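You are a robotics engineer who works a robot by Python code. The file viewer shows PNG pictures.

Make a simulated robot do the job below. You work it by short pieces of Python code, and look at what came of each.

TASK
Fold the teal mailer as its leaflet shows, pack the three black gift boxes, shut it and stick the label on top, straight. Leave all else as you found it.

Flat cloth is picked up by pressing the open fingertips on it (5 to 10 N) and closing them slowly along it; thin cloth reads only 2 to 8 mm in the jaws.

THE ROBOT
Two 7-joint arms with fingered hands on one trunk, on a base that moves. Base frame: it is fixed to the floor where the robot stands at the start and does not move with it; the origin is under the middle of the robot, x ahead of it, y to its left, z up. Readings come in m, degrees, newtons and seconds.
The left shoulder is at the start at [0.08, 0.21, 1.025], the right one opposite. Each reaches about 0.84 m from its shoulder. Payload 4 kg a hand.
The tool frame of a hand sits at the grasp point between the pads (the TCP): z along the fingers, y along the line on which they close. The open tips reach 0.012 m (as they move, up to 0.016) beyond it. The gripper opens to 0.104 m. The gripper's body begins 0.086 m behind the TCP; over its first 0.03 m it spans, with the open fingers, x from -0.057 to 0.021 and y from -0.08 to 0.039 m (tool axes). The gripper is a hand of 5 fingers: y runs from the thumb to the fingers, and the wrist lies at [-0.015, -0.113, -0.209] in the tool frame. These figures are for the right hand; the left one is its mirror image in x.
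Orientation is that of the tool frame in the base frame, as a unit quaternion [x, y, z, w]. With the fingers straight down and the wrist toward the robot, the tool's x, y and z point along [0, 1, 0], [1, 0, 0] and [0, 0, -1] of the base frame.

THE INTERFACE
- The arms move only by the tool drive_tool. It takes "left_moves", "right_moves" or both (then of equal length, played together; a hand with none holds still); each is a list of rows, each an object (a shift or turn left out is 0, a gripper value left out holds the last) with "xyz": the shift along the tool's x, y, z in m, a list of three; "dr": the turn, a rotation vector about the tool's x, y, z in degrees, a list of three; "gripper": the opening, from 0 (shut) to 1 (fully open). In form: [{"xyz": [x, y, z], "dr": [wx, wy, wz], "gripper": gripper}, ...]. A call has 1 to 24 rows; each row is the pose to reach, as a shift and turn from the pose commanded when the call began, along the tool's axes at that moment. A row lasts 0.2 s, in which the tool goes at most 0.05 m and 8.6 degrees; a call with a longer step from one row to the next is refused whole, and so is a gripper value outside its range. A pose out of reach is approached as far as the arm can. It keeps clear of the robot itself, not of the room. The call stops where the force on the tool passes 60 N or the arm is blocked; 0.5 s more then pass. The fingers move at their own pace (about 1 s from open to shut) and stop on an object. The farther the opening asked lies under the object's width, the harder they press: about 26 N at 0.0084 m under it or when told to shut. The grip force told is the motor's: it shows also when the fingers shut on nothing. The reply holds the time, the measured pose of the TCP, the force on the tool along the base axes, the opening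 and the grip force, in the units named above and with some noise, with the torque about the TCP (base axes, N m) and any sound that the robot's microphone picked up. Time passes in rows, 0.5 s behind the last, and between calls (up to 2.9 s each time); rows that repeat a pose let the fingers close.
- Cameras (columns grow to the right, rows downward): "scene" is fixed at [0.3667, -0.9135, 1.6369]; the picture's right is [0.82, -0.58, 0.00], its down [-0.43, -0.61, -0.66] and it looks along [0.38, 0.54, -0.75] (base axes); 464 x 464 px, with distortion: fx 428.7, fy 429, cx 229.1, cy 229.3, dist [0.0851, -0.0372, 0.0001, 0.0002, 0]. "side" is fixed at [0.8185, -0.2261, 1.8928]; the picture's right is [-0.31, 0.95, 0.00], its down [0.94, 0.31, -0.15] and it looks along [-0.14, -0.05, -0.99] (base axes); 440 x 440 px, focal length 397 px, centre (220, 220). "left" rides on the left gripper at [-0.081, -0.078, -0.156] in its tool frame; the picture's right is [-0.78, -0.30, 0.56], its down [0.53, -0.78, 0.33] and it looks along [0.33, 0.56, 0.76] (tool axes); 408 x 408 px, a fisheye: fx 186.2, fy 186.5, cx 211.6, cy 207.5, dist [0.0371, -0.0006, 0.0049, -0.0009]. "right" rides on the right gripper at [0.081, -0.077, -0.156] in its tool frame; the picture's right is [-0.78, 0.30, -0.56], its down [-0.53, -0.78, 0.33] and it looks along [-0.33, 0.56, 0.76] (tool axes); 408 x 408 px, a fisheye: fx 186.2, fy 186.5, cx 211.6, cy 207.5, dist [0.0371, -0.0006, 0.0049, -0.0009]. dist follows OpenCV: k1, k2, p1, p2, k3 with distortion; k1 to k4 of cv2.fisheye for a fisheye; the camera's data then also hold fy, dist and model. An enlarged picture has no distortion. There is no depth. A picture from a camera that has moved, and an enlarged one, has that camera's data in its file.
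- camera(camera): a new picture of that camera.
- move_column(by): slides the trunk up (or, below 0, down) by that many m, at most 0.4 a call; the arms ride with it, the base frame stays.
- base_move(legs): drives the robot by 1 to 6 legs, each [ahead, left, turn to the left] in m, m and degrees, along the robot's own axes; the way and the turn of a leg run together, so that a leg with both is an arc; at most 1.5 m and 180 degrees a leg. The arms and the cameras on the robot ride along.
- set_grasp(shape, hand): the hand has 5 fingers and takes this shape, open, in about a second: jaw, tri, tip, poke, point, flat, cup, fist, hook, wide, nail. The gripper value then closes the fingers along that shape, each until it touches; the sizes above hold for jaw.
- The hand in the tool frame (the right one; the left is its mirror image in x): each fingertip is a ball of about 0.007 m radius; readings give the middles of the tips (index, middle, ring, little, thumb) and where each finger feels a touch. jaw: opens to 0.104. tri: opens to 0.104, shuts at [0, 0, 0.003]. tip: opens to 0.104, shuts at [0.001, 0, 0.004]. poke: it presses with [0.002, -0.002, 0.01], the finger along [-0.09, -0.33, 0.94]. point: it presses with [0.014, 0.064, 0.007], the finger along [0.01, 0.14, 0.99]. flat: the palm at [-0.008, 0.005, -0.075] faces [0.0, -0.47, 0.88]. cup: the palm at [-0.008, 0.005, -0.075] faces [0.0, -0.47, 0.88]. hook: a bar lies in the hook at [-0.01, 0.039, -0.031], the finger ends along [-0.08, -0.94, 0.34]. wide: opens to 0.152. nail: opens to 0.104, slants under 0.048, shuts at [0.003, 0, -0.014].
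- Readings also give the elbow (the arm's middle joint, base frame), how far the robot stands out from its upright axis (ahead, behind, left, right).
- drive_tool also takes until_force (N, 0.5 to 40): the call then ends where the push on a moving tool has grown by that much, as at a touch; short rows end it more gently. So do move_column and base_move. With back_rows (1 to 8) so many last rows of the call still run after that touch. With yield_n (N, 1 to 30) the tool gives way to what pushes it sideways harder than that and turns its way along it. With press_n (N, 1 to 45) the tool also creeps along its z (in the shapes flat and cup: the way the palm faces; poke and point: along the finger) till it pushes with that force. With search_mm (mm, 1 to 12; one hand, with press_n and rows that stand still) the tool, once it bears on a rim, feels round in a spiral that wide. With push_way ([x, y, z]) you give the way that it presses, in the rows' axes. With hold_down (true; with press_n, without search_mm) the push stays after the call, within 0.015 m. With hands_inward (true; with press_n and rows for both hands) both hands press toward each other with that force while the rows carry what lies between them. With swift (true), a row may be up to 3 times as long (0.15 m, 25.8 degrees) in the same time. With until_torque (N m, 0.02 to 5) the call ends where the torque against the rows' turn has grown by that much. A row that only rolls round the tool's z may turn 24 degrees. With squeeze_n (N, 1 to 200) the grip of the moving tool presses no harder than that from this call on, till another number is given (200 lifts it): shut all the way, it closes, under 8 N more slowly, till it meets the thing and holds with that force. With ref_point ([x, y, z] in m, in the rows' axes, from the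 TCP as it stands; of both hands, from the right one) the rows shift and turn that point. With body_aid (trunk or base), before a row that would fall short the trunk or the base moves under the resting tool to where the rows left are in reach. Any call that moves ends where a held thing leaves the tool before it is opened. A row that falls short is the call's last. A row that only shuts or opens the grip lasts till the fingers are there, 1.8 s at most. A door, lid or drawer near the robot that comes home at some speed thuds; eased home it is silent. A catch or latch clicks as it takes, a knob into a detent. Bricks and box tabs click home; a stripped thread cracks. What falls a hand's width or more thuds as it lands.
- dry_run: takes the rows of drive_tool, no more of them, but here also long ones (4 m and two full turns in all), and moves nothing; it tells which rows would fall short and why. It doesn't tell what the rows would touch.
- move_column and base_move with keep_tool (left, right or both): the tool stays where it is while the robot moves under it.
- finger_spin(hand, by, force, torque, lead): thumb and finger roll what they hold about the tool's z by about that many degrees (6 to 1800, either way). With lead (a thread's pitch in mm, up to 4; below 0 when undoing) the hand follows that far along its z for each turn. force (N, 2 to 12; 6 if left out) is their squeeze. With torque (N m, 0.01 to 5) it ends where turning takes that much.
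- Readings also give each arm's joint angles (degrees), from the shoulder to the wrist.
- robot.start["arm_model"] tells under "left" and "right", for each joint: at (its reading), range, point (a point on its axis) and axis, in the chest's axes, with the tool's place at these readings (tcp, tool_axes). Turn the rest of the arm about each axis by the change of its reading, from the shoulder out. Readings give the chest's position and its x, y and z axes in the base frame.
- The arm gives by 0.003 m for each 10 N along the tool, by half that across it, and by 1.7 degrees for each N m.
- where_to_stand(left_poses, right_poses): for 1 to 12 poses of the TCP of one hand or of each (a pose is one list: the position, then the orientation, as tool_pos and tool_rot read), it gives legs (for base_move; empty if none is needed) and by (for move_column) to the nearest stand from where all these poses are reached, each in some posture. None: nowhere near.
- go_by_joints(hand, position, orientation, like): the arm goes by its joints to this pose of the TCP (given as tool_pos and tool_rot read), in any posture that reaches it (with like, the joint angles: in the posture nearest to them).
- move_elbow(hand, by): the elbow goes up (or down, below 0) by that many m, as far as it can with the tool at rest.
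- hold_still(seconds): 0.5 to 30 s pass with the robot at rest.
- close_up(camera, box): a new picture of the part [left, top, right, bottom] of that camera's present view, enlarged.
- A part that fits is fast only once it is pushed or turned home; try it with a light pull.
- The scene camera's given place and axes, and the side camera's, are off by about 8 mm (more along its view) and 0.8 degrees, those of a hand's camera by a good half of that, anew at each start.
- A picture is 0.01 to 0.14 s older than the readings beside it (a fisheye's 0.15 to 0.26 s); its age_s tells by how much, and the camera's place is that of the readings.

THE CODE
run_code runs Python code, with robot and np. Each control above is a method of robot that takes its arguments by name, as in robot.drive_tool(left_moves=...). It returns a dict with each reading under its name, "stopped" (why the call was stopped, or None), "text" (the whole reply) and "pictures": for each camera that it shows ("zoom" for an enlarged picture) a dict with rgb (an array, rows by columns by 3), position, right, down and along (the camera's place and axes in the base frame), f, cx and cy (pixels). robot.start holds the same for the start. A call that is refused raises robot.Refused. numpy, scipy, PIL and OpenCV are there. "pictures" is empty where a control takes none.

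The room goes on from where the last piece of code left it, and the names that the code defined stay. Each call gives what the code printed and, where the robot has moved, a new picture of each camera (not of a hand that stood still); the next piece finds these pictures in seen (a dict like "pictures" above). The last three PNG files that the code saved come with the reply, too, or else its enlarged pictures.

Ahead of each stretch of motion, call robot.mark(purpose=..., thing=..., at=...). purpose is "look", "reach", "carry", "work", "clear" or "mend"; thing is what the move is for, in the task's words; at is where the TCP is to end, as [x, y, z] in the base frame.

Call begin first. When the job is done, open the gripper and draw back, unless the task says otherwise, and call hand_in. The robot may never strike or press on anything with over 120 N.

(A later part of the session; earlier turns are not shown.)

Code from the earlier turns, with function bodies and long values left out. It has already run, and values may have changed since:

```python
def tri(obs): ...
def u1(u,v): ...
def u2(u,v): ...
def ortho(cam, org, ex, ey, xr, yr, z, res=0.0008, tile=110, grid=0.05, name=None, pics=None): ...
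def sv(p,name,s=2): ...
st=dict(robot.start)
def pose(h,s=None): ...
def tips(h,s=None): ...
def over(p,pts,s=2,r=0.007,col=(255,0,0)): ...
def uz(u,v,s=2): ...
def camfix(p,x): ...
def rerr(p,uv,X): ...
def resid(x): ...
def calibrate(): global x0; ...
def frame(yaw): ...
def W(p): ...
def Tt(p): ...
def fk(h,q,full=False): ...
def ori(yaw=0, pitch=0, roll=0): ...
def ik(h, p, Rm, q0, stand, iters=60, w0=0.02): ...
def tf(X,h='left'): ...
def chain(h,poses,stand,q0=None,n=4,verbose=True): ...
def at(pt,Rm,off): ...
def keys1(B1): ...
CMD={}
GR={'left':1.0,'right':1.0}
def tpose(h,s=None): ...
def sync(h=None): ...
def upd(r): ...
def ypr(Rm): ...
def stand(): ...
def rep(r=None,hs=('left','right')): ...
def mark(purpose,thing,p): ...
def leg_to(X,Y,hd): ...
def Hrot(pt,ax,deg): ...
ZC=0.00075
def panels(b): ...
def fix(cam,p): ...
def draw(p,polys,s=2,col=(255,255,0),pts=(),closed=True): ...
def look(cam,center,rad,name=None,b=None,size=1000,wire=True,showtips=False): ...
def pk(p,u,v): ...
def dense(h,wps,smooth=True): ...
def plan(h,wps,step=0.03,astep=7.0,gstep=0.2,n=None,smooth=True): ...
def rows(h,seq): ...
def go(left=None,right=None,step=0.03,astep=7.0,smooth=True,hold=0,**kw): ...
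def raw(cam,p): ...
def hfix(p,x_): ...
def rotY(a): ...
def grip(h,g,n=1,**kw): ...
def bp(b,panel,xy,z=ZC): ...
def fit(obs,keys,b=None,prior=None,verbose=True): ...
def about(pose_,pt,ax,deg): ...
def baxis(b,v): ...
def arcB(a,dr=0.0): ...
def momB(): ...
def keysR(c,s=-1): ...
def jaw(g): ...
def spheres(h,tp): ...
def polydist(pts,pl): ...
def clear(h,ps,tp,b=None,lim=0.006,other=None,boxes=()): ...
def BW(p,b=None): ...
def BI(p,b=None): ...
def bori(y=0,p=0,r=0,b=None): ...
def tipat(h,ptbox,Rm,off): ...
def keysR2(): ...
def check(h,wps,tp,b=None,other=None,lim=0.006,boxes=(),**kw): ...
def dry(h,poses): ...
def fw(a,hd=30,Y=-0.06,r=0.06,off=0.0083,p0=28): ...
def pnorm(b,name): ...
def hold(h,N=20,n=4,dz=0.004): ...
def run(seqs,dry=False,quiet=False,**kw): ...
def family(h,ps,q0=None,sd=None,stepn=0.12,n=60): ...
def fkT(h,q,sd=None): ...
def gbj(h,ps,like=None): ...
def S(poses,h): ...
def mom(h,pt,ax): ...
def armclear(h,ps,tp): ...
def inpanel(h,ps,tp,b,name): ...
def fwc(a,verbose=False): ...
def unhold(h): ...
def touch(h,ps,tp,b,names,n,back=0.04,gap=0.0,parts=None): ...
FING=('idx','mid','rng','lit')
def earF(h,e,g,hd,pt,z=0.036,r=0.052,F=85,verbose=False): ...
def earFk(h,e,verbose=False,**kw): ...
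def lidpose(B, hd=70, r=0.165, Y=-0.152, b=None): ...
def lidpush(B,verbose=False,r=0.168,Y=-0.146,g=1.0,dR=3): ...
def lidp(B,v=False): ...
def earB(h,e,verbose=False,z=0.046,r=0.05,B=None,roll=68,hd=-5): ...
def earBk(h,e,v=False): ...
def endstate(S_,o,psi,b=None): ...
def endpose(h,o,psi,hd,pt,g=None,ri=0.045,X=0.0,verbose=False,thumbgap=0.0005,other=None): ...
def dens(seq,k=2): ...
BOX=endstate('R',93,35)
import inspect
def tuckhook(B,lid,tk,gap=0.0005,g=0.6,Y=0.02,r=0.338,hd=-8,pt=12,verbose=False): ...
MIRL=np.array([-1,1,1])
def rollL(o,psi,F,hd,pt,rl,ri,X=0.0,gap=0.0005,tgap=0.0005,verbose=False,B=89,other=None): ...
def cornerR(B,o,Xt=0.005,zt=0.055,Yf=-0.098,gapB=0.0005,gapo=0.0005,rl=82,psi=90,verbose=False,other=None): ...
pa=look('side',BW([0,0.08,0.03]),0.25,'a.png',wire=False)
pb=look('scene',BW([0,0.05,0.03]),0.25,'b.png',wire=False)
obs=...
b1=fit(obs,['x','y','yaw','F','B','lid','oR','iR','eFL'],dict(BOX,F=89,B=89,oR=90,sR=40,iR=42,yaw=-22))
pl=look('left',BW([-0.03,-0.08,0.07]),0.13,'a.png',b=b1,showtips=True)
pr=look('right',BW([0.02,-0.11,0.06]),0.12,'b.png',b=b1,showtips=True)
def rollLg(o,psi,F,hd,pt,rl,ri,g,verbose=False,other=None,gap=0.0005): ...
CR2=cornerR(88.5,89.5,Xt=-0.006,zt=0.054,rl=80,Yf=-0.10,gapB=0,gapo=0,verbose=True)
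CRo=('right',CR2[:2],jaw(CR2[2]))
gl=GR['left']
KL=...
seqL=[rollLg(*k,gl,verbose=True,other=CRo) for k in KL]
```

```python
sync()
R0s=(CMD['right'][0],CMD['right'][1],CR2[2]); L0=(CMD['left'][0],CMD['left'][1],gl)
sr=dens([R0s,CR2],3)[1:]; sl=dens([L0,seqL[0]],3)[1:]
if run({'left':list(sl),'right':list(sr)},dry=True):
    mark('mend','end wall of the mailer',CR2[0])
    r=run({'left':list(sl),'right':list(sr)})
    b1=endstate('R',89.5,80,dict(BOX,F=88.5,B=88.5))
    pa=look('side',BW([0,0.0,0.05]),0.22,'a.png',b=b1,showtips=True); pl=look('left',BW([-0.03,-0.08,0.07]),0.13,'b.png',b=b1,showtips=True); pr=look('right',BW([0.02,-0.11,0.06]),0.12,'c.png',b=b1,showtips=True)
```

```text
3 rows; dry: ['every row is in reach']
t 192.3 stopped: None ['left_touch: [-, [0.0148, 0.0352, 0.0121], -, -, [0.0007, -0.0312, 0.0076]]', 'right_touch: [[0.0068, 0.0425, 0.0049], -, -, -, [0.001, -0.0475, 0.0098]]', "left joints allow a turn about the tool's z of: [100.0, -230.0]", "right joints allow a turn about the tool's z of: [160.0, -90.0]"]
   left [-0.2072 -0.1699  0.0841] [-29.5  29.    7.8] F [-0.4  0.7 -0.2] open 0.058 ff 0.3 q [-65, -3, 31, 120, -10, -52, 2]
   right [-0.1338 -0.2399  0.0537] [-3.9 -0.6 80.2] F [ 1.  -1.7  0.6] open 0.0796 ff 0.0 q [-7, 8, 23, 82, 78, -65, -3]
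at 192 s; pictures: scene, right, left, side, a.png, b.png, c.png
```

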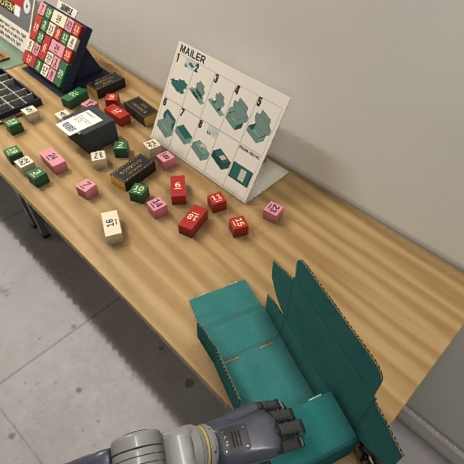

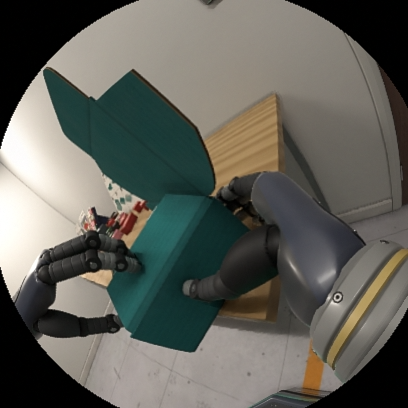

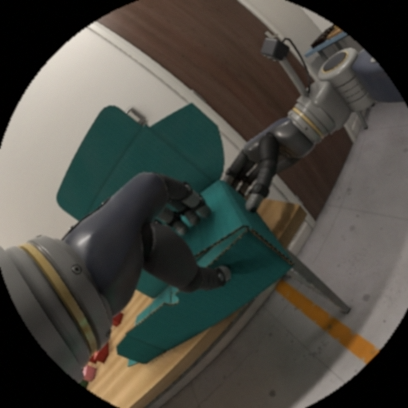

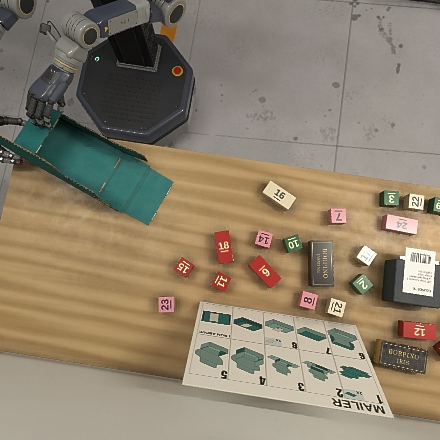

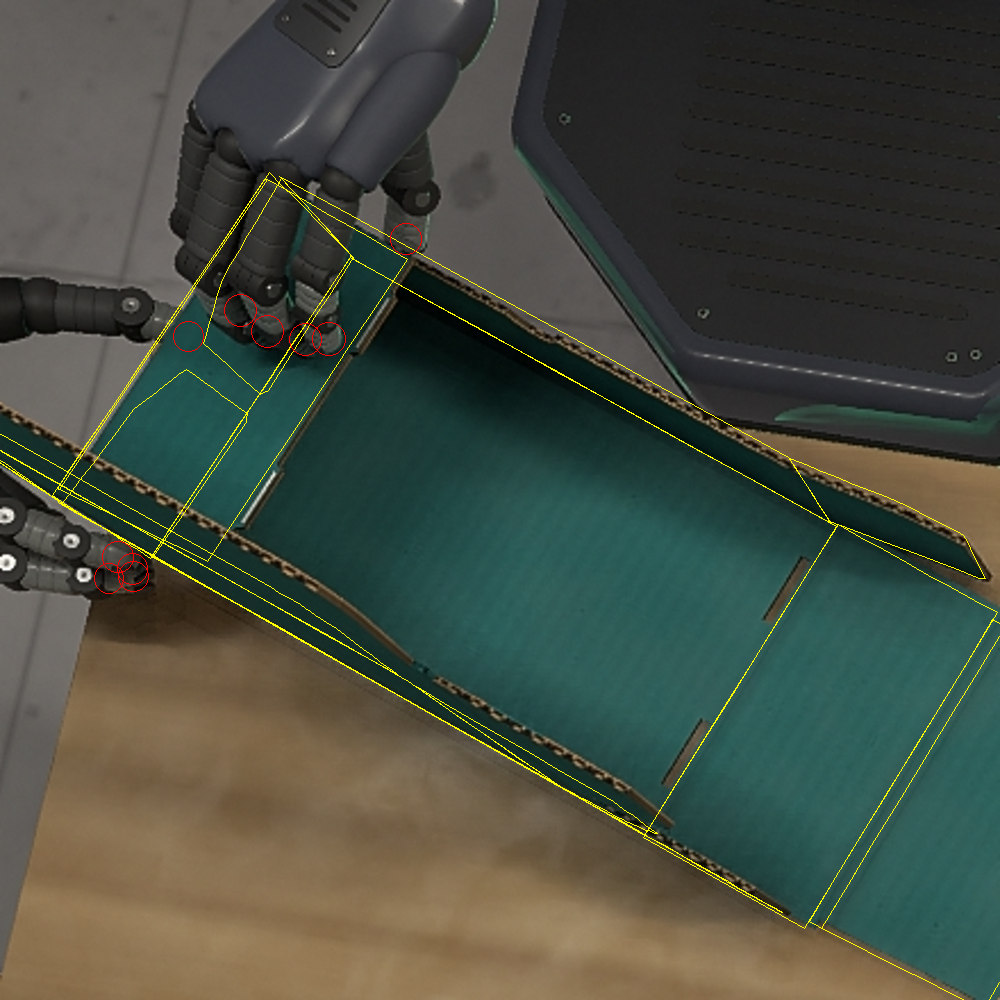

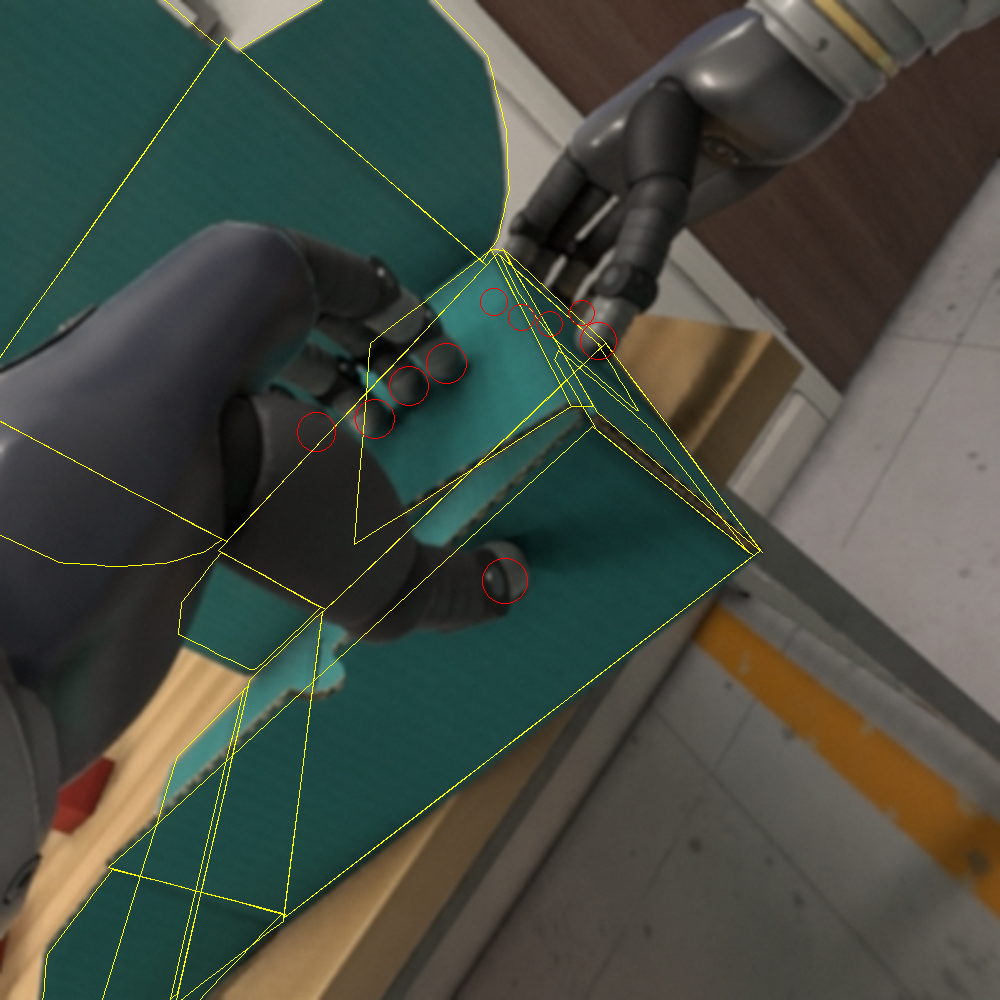

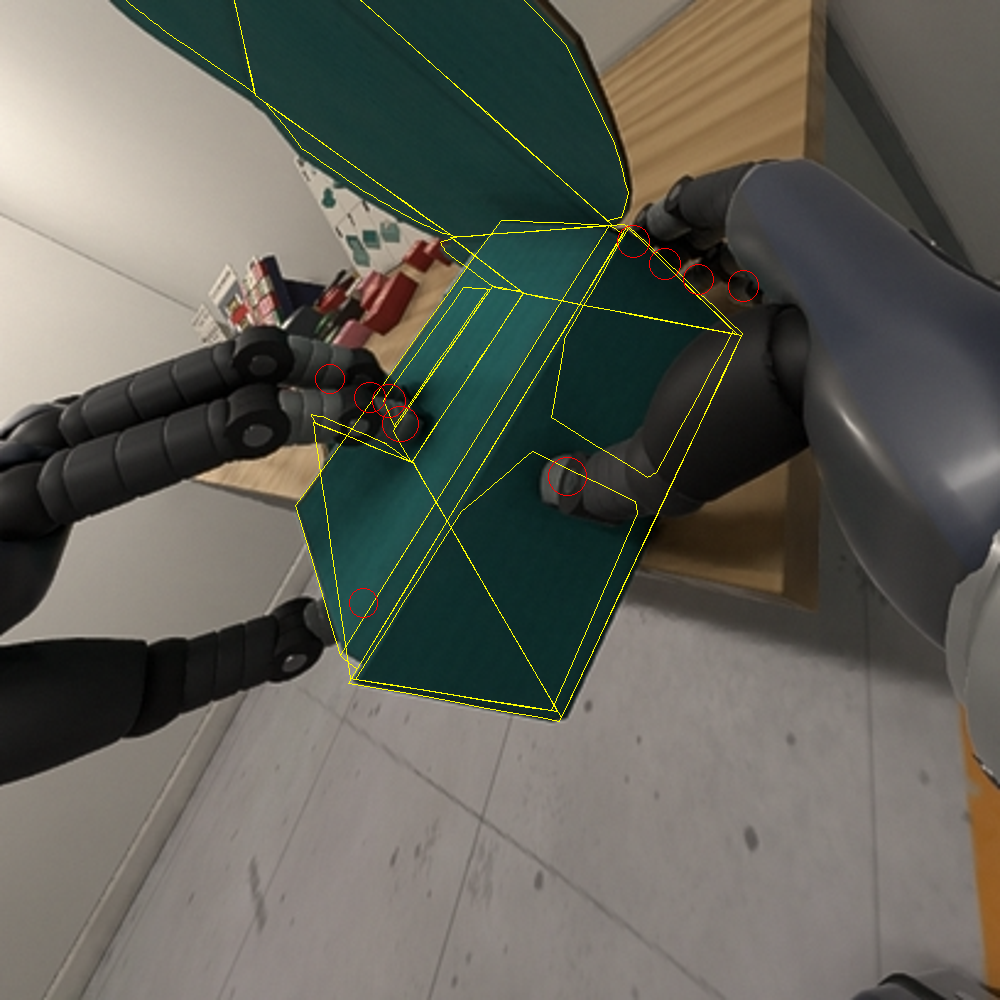

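```python
BOX['y']+=0.001
gl=0.66
KL[6]=(89.5,168,88.5,-12,7,-21,0.044); KL[7]=(89.5,178,88.5,-12,7,-23,0.044)
seqL=[rollLg(*k,gl,verbose=(i>4),other=CRo) for i,k in enumerate(KL)]
sync('left')
L0=(CMD['left'][0],CMD['left'][1],gl)
sl=dens([L0]+seqL[1:5],2)[1:]
if run({'left':list(sl)},dry=True):
    mark('work','inner wall of the right end',sl[-1][0])
    r=run({'left':list(sl)},until_force=10); rep(hs=['right'])
    b1=endstate('R',89.5,140,dict(BOX,F=88.5,B=88.5))
    pa=look('side',BW([0,0.0,0.05]),0.22,'a.png',b=b1,showtips=True); pl=look('left',BW([-0.03,-0.08,0.07]),0.13,'b.png',b=b1,showtips=True); pr=look('right',BW([0.02,-0.11,0.06]),0.12,'c.png',b=b1,showtips=True)
```

```text
89.5 155 88.5 X -0.0050 ('idxT', 'iR', 0) ri [0.044 0.056 0.064 0.062] thumb [-0.086 -0.071  0.033] {'thb1:F': 3, 'thb2:F': 1, 'thbT:F': 0, 'idx2:iR': 3, 'idxT:iR': 1, 'OTHER idx2/thbT': 26}
89.5 168 88.5 X -0.0049 ('idxT', 'iR', 0) ri [0.044 0.054 0.06  0.054] thumb [-0.086 -0.08   0.028] {'thb1:F': 0, 'thb2:F': 1, 'thbT:F': 0, 'idx2:iR': 2, 'idxT:iR': 1, 'OTHER idx2/thbT': 19}
89.5 178 88.5 X -0.0070 ('idxT', 'iR', 0) ri [0.044 0.052 0.055 0.047] thumb [-0.088 -0.087  0.025] {'thb1:F': 0, 'thb2:F': 4, 'thbT:F': 3, 'idx2:eFR': 3, 'idxT:eFR': 2, 'idx2:iR': 1, 'idxT:iR': 1, 'OTHER idx2/thbT': 13}
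8 rows; dry: ['every row is in reach']
t 194.6 stopped: None ['left_touch: [[-0.009, 0.0434, 0.0115], -, -, -, [0.0015, -0.0364, 0.0039]]', 'right_touch: [-, -, -, -, [0.0011, -0.047, 0.0097]]', "left joints allow a turn about the tool's z of: [200.0, -210.0]"]
   left [-0.1954 -0.164   0.0513] [-32.7  11.  -12.2] F [-0.1  1.1  2. ] open 0.0682 ff 0.1 q [-56, 15, 44, 109, 15, -78, -16]
t 194.6 stopped: None ['left_touch: [[-0.009, 0.0434, 0.0115], -, -, -, [0.0015, -0.0364, 0.0039]]', 'right_touch: [-, -, -, -, [0.0011, -0.047, 0.0097]]', "left joints allow a turn about the tool's z of: [200.0, -210.0]"]
   right [-0.1342 -0.24    0.0533] [-3.9 -0.7 80. ] F [ 0.3 -1.6 -0.5] open 0.0846 ff 0.0 q [-7, 8, 23, 82, 78, -66, -3]
at 195 s; pictures: scene, left, side, a.png, b.png, c.png
```

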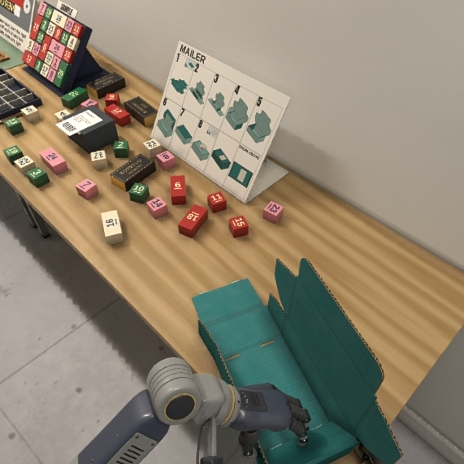

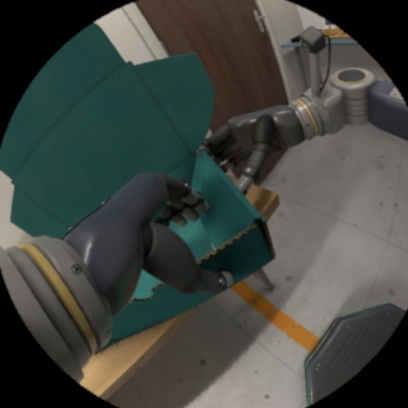

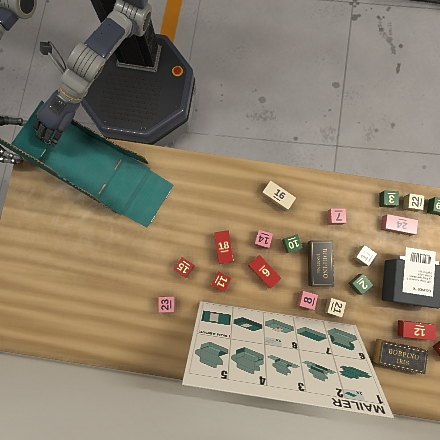

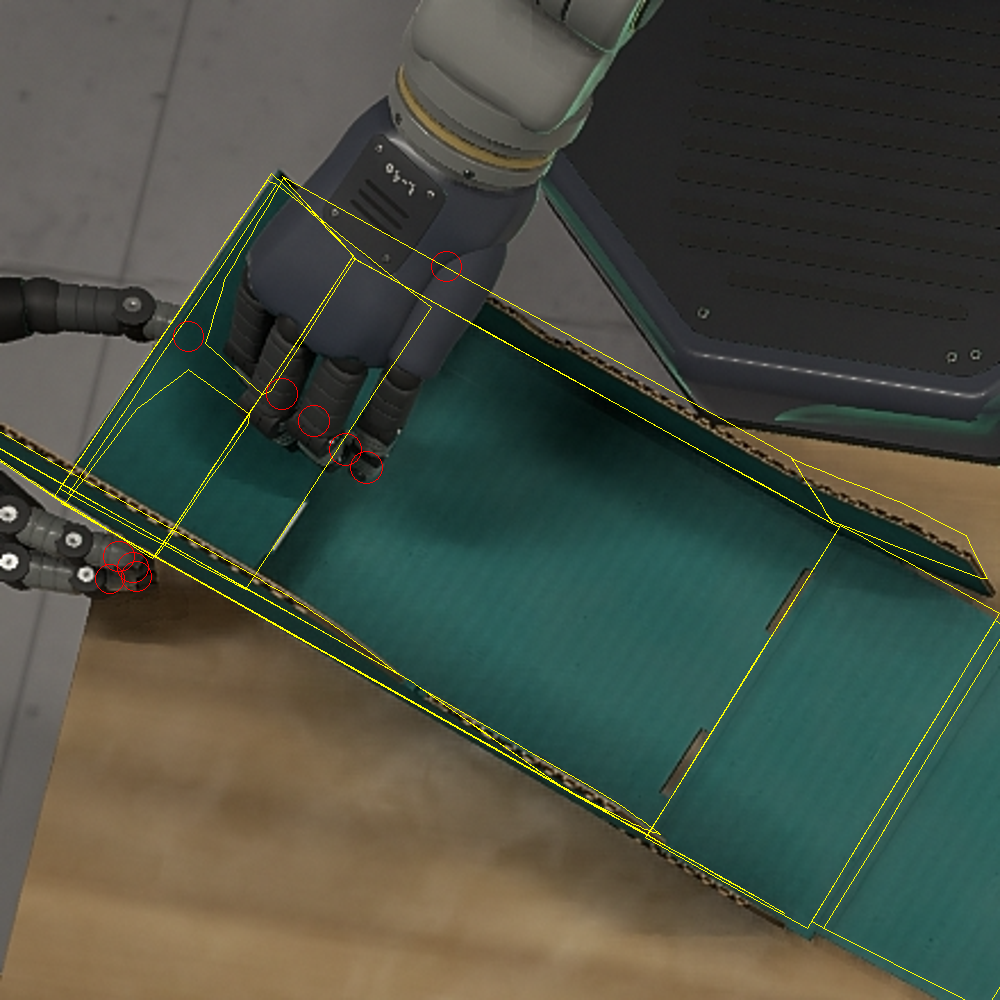

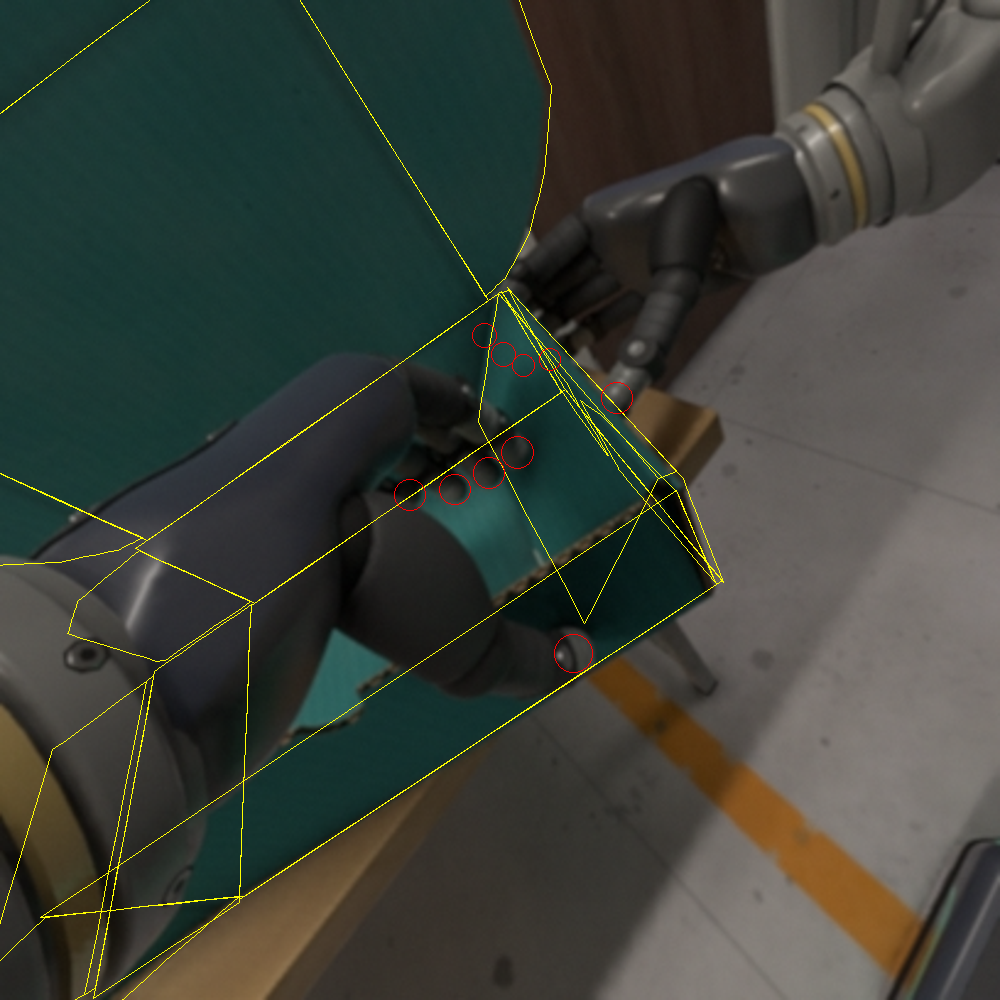

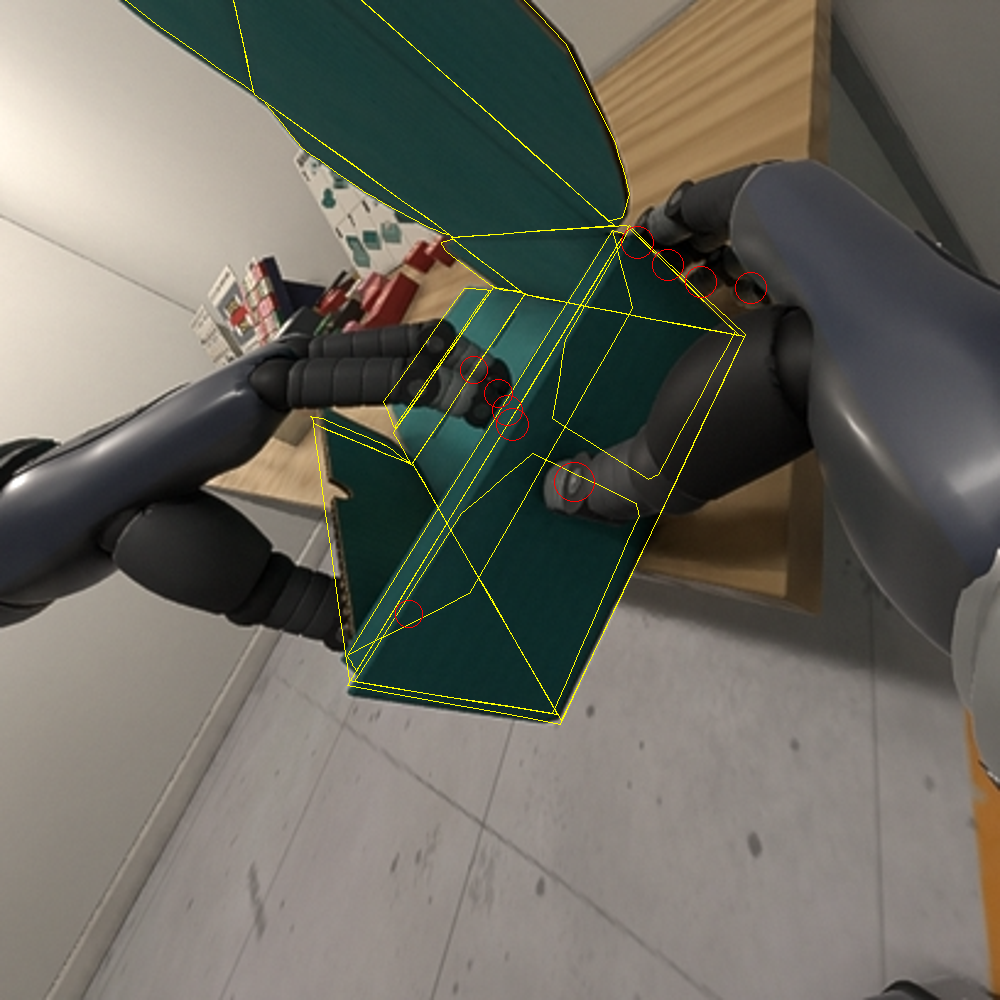

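```python
obs=[(pa,(810,570),'base',(-0.0555,0.116)),(pa,(770,630),'base',(-0.0245,0.116)),(pa,(703,730),'base',(0.0245,0.116)),(pa,(665,793),'base',(0.0555,0.116)),(pr,(560,722),'base',(-0.0765,-0.1225)),(pr,(349,694),'oR',(-0.0775,-0.201)),(pl,(718,590),'base',(-0.0765,-0.1225)),(pa,(278,172),'oR',(-0.0775,-0.201))]
b1=fit(obs,['x','y','yaw','oR'],b1); BOX.update({k:b1[k] for k in ('x','y','yaw')})
print(np.round([BI(t) for t in Tt(tips('right'))],4),np.round([BI(t) for t in Tt(tips('left'))],4))
KL2=[(89.5,155,88,-11,8,-17,0.044),(89.5,168,88,-11,7,-21,0.045),(89.5,177,88,-11,7,-23,0.045),(89.5,183,88,-11,7,-23,0.045)]
sq=[rollLg(*k,gl,verbose=True,other=CRo) for k in KL2]
sync('left'); L0=(CMD['left'][0],CMD['left'][1],gl)
sl=dens([L0]+sq,2)[1:]
if run({'left':list(sl)},dry=True):
    mark('work','inner wall of the right end',sl[-1][0])
    r=run({'left':list(sl)},until_force=14); rep(hs=['right'])
    b1=endstate('R',89.5,180,dict(BOX,F=88.5,B=88.5))
    pa=look('side',BW([0,-0.06,0.03]),0.15,'a.png',b=b1,showtips=True,wire=False); pl=look('left',BW([-0.0,-0.11,0.05]),0.11,'b.png',b=b1,wire=False); pr=look('right',BW([0.02,-0.11,0.06]),0.12,'c.png',b=b1,showtips=True)
```

```text
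{'x': (-0.1288, 0.4), 'y': (-0.111, 0.5), 'yaw': (-21.4481, 0.2), 'oR': (86.6749, 1.0)}
res mm [1.3 1.  1.  0.9 2.9 1.7 1.  0.9]
[[ 0.0867 -0.1022  0.0592]
 [ 0.0874 -0.1052  0.0417]
 [ 0.0895 -0.1115  0.0257]
 [ 0.096  -0.1278  0.0133]
 [-0.0046 -0.135   0.0517]] [[-0.0028 -0.0861  0.0558]
 [-0.0002 -0.07    0.0529]
 [ 0.0035 -0.0525  0.0528]
 [ 0.0064 -0.0356  0.0625]
 [-0.0847 -0.0673  0.0405]]
89.5 155 88 X -0.0049 ('idxT', 'iR', 0) ri [0.044 0.056 0.064 0.062] thumb [-0.086 -0.072  0.033] {'thb1:F': 3, 'thb2:F': 1, 'thbT:F': 0, 'idx2:iR': 3, 'idxT:iR': 1, 'OTHER idx2/thbT': 30}
89.5 168 88 X -0.0051 ('idxT', 'iR', 0) ri [0.045 0.055 0.061 0.055] thumb [-0.086 -0.081  0.027] {'thb1:F': 0, 'thb2:F': 2, 'thbT:F': 1, 'idx2:iR': 2, 'idxT:iR': 0, 'OTHER idx2/thbT': 23}
89.5 177 88 X -0.0075 ('idxT', 'iR', 0) ri [0.045 0.053 0.057 0.049] thumb [-0.089 -0.088  0.024] {'thb1:F': 0, 'thb2:F': 4, 'thbT:F': 3, 'idx2:eFR': 4, 'idxT:eFR': 3, 'idx2:iR': 2, 'idxT:iR': 1, 'OTHER idx2/thbT': 18}
89.5 183 88 X -0.0081 ('idxT', 'iR', 0) ri [0.045 0.052 0.054 0.044] thumb [-0.089 -0.093  0.023] {'thb1:F': 0, 'thb2:F': 5, 'thbT:F': 4, 'idx2:eFR': -1, 'idxT:eFR': -1, 'idx2:eBR': 5, 'idx2:oR': 5, 'idxT:oR': 4, 'idx2:iR': 1, 'idxT:iR': 1, 'OTHER idx2/thbT': 13}
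8 rows; dry: ['every row is in reach']
t 197.0 stopped: None ['left_touch: [[-0.0095, 0.0399, 0.0115], -, -, -, [0.0006, -0.0307, 0.003]]', 'right_touch: [-, -, -, -, [0.0012, -0.0473, 0.0085]]', "left joints allow a turn about the tool's z of: [180.0, -210.0]"]
   left [-0.2067 -0.183   0.0284] [-31.7   6.8 -22.7] F [1.  2.3 0. ] open 0.058 ff 0.6 q [-55, 15, 46, 103, 22, -79, -12]
t 197.0 stopped: None ['left_touch: [[-0.0095, 0.0399, 0.0115], -, -, -, [0.0006, -0.0307, 0.003]]', 'right_touch: [-, -, -, -, [0.0012, -0.0473, 0.0085]]', "left joints allow a turn about the tool's z of: [180.0, -210.0]"]
   right [-0.1341 -0.2401  0.0537] [-3.5 -0.3 80.3] F [-0.6 -2.7  0.2] open 0.0812 ff 0.1 q [-7, 8, 23, 82, 78, -66, -3]
at 197 s; pictures: scene, right, left, side, a.png, b.png, c.png
```

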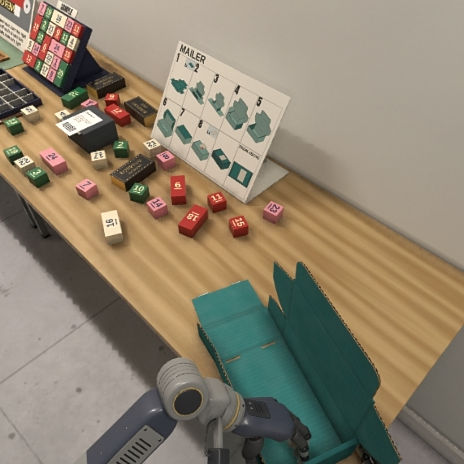

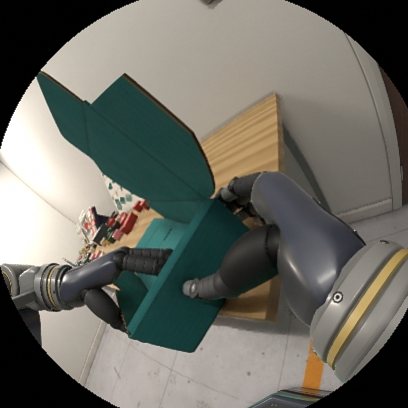

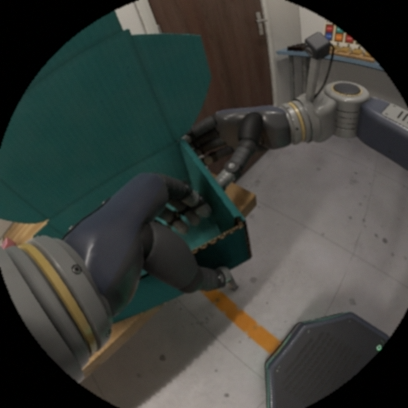

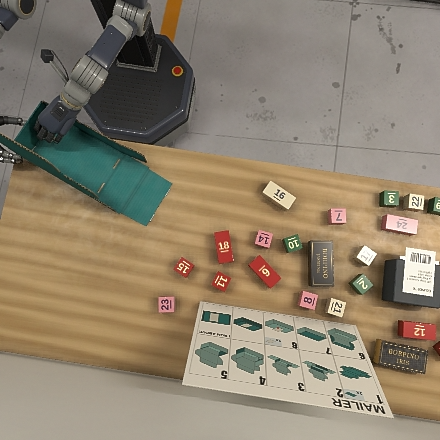

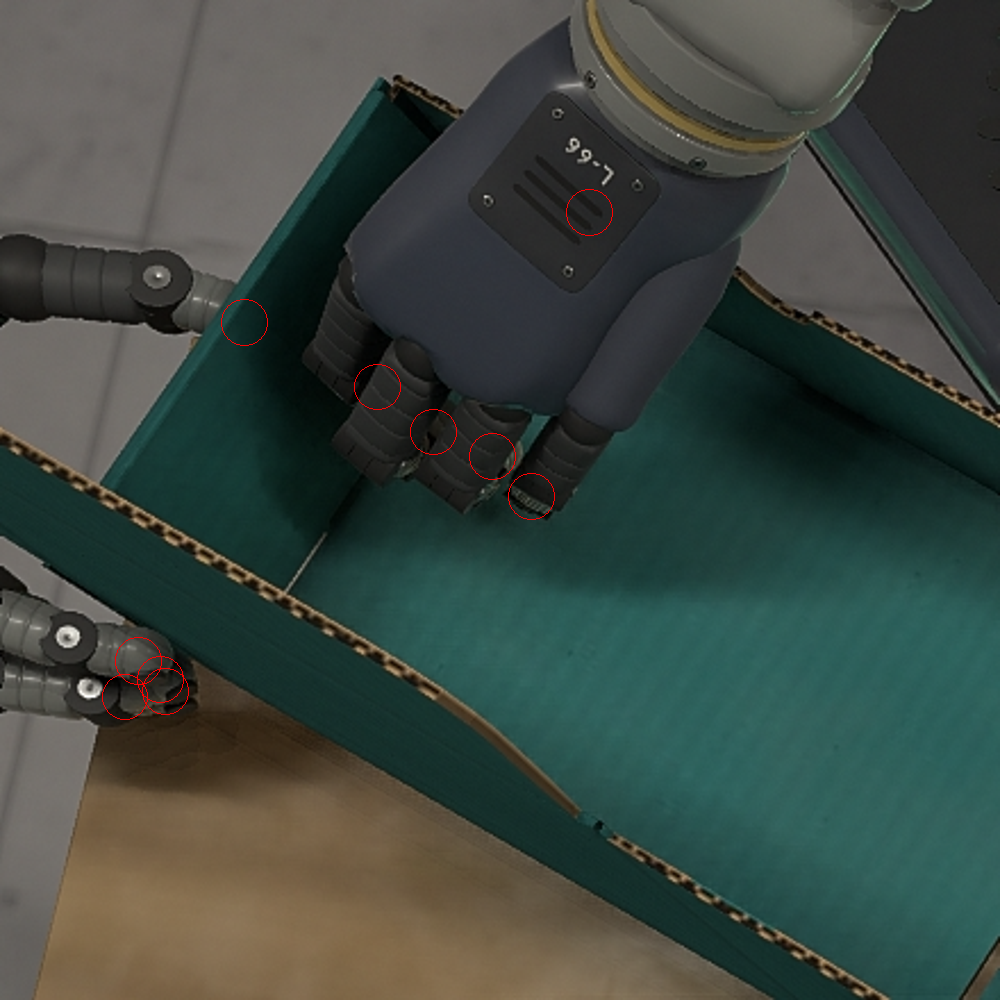

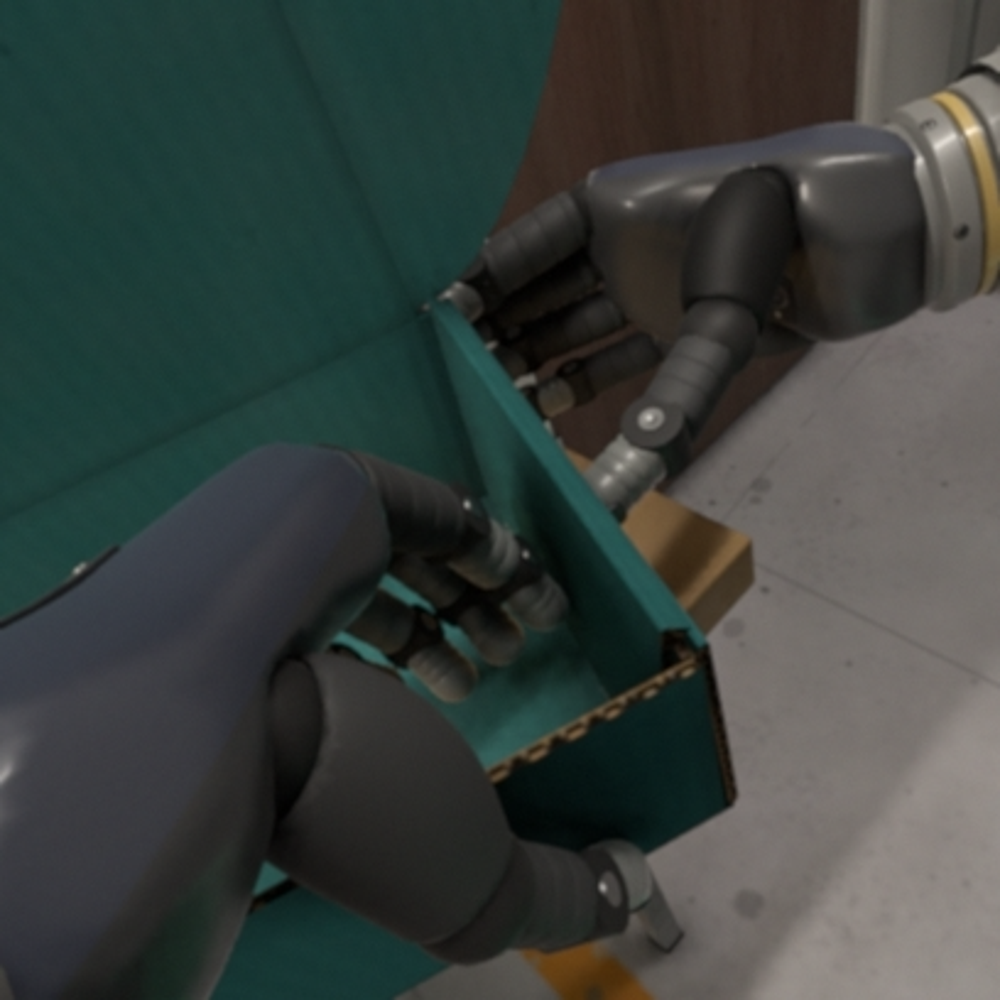

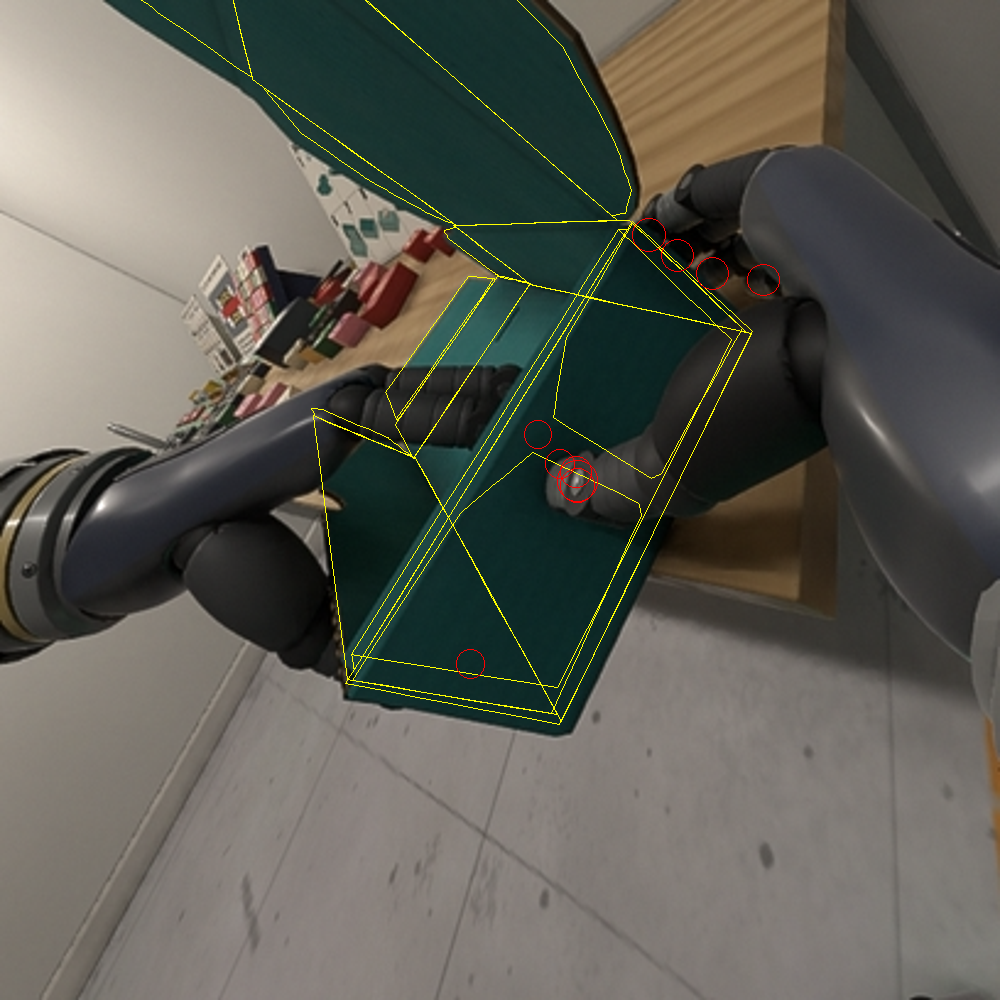

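```python
print([k for k in st['last'].keys()]); print(np.round([BI(t) for t in Tt(tips('right'))],4),np.round([BI(t) for t in Tt(tips('left'))],4))
pa=look('side',BW([0.035,-0.115,0.01]),0.05,'a.png',b=b1,wire=False); pa2=look('side',BW([0,0.1,0.0]),0.2,'b.png',b=b1); pl2=look('left',BW([-0.04,-0.115,0.06]),0.05,'c.png',b=b1,wire=False)
```

```text
['stopped', 'text', 'time', 'left_tool_pos', 'left_tool_rot', 'left_force', 'left_ft_torque', 'left_opening', 'left_finger_force', 'left_shape', 'left_fingertips', 'left_touch', 'left_joint angles', 'left_elbow', 'right_tool_pos', 'right_tool_rot', 'right_force', 'right_ft_torque', 'right_opening', 'right_finger_force', 'right_shape', 'right_fingertips', 'right_touch', 'right_joint angles', 'right_elbow', "left joints allow a turn about the tool's z of", 'trunk travel left (down, up)', 'robot x, y, heading', 'stands out', 'chest position', 'chest axes', 'pictures']
[[ 0.0865 -0.103   0.0585]
 [ 0.0877 -0.1049  0.0422]
 [ 0.0896 -0.1114  0.0262]
 [ 0.0961 -0.1277  0.0136]
 [-0.0055 -0.135   0.0534]] [[-0.0107 -0.1073  0.0314]
 [-0.0084 -0.0916  0.0235]
 [-0.0109 -0.075   0.0209]
 [-0.0062 -0.0562  0.027 ]
 [-0.0834 -0.0907  0.0221]]
at 197 s; pictures: a.png, b.png, c.png
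```

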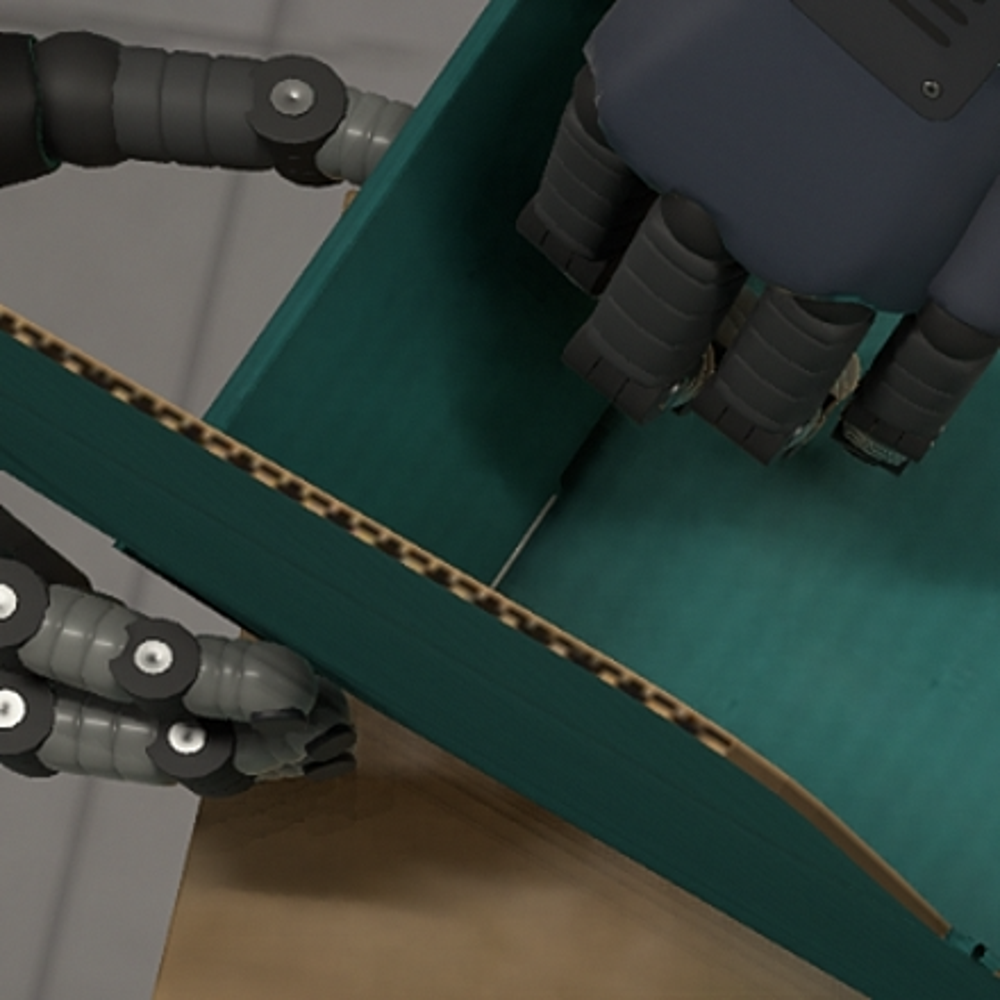

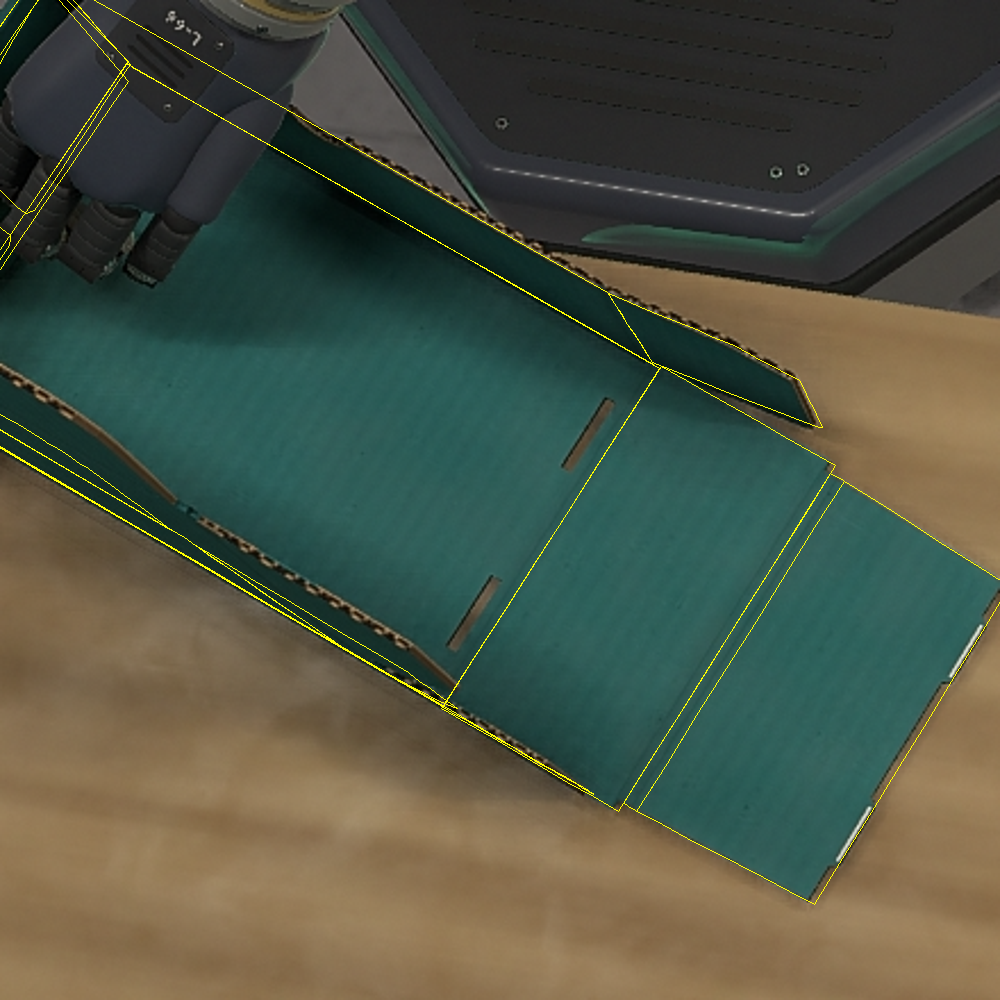

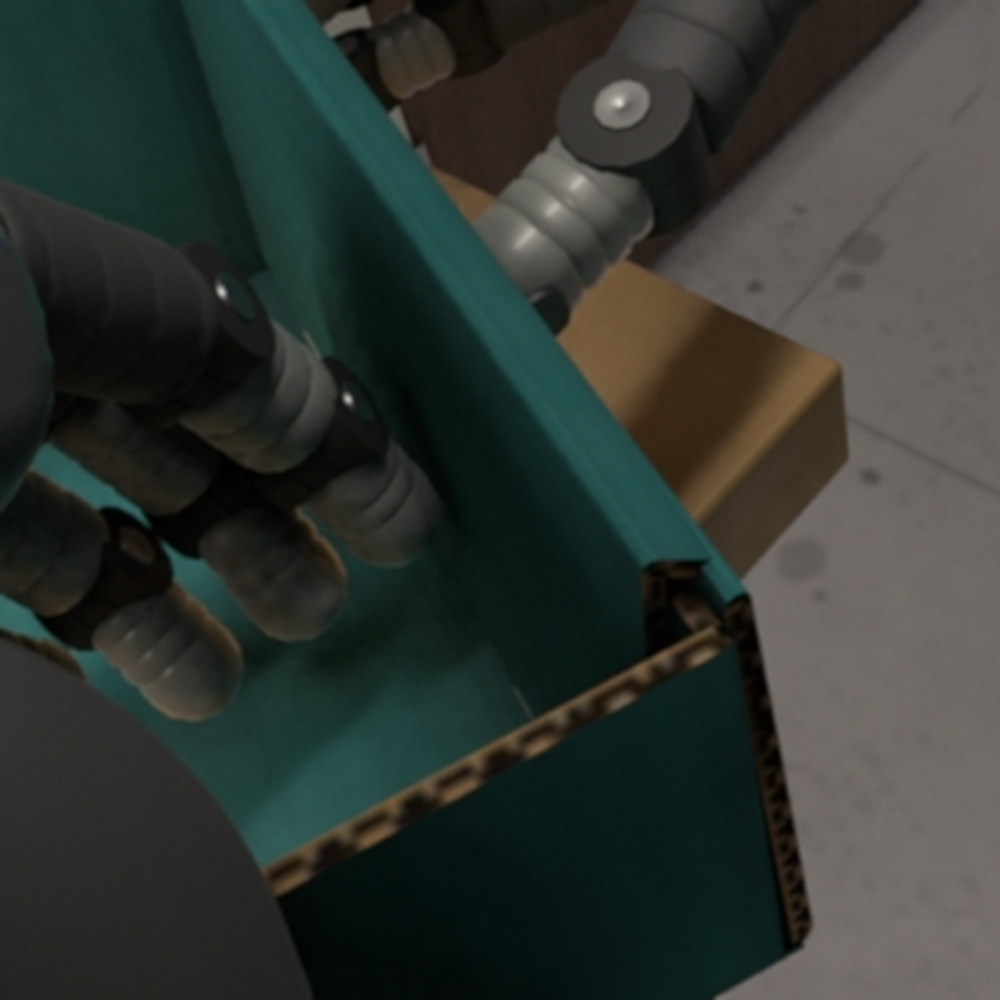

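```python
sync('left'); p,Rm=CMD['left']; ey=BW([0,1,0])-BW([0,0,0]); ex=BW([1,0,0])-BW([0,0,0])
sl=[(p-ey*d+np.array([0,0,-0.15*d]),Rm,gl) for d in (0.003,0.006,0.009,0.012,0.015)]
mark('work','inner wall of the right end',sl[-1][0])
r=run({'left':list(sl)},until_force=12); rep(hs=['right']); print([k for k in r.keys() if not k.startswith(('left_','right_'))])
print(np.round([BI(t) for t in Tt(tips('right'))],4),np.round([BI(t) for t in Tt(tips('left'))],4))
pa=look('side',BW([0.035,-0.115,0.01]),0.05,'a.png',b=b1,wire=False); pa2=look('side',BW([0,0.1,0.0]),0.2,'b.png',b=b1); pl2=look('left',BW([-0.04,-0.115,0.06]),0.05,'c.png',b=b1,wire=False)
```

```text
t 198.5 stopped: None ['left_touch: [[-0.0069, 0.038, 0.012], -, -, -, [0.0003, -0.0326, 0.0031]]', 'right_touch: [-, -, -, -, [-0.0005, -0.0494, 0.0085]]', "left joints allow a turn about the tool's z of: [180.0, -210.0]"]
   left [-0.2108 -0.1942  0.0261] [-31.3   7.1 -22.5] F [1.9 9.  3.7] open 0.0573 ff 0.4 q [-57, 14, 45, 103, 21, -76, -10]
t 198.5 stopped: None ['left_touch: [[-0.0069, 0.038, 0.012], -, -, -, [0.0003, -0.0326, 0.0031]]', 'right_touch: [-, -, -, -, [-0.0005, -0.0494, 0.0085]]', "left joints allow a turn about the tool's z of: [180.0, -210.0]"]
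   right [-0.1342 -0.2425  0.0537] [-4.  -1.2 80.3] F [-1.2 -7.5 -0.1] open 0.0823 ff 0.1 q [-6, 9, 23, 81, 78, -67, -3]
['stopped', 'text', 'time', "left joints allow a turn about the tool's z of", 'trunk travel left (down, up)', 'robot x, y, heading', 'stands out', 'chest position', 'chest axes', 'pictures']
[[ 0.0872 -0.105   0.0593]
 [ 0.0883 -0.1069  0.0421]
 [ 0.0902 -0.1134  0.026 ]
 [ 0.0968 -0.1297  0.0135]
 [-0.005  -0.1375  0.0527]] [[-0.0111 -0.116   0.0281]
 [-0.0093 -0.1042  0.0223]
 [-0.0122 -0.0869  0.0192]
 [-0.0066 -0.0676  0.0245]
 [-0.0841 -0.1039  0.0187]]
at 198 s; pictures: scene, left, side, a.png, b.png, c.png
```

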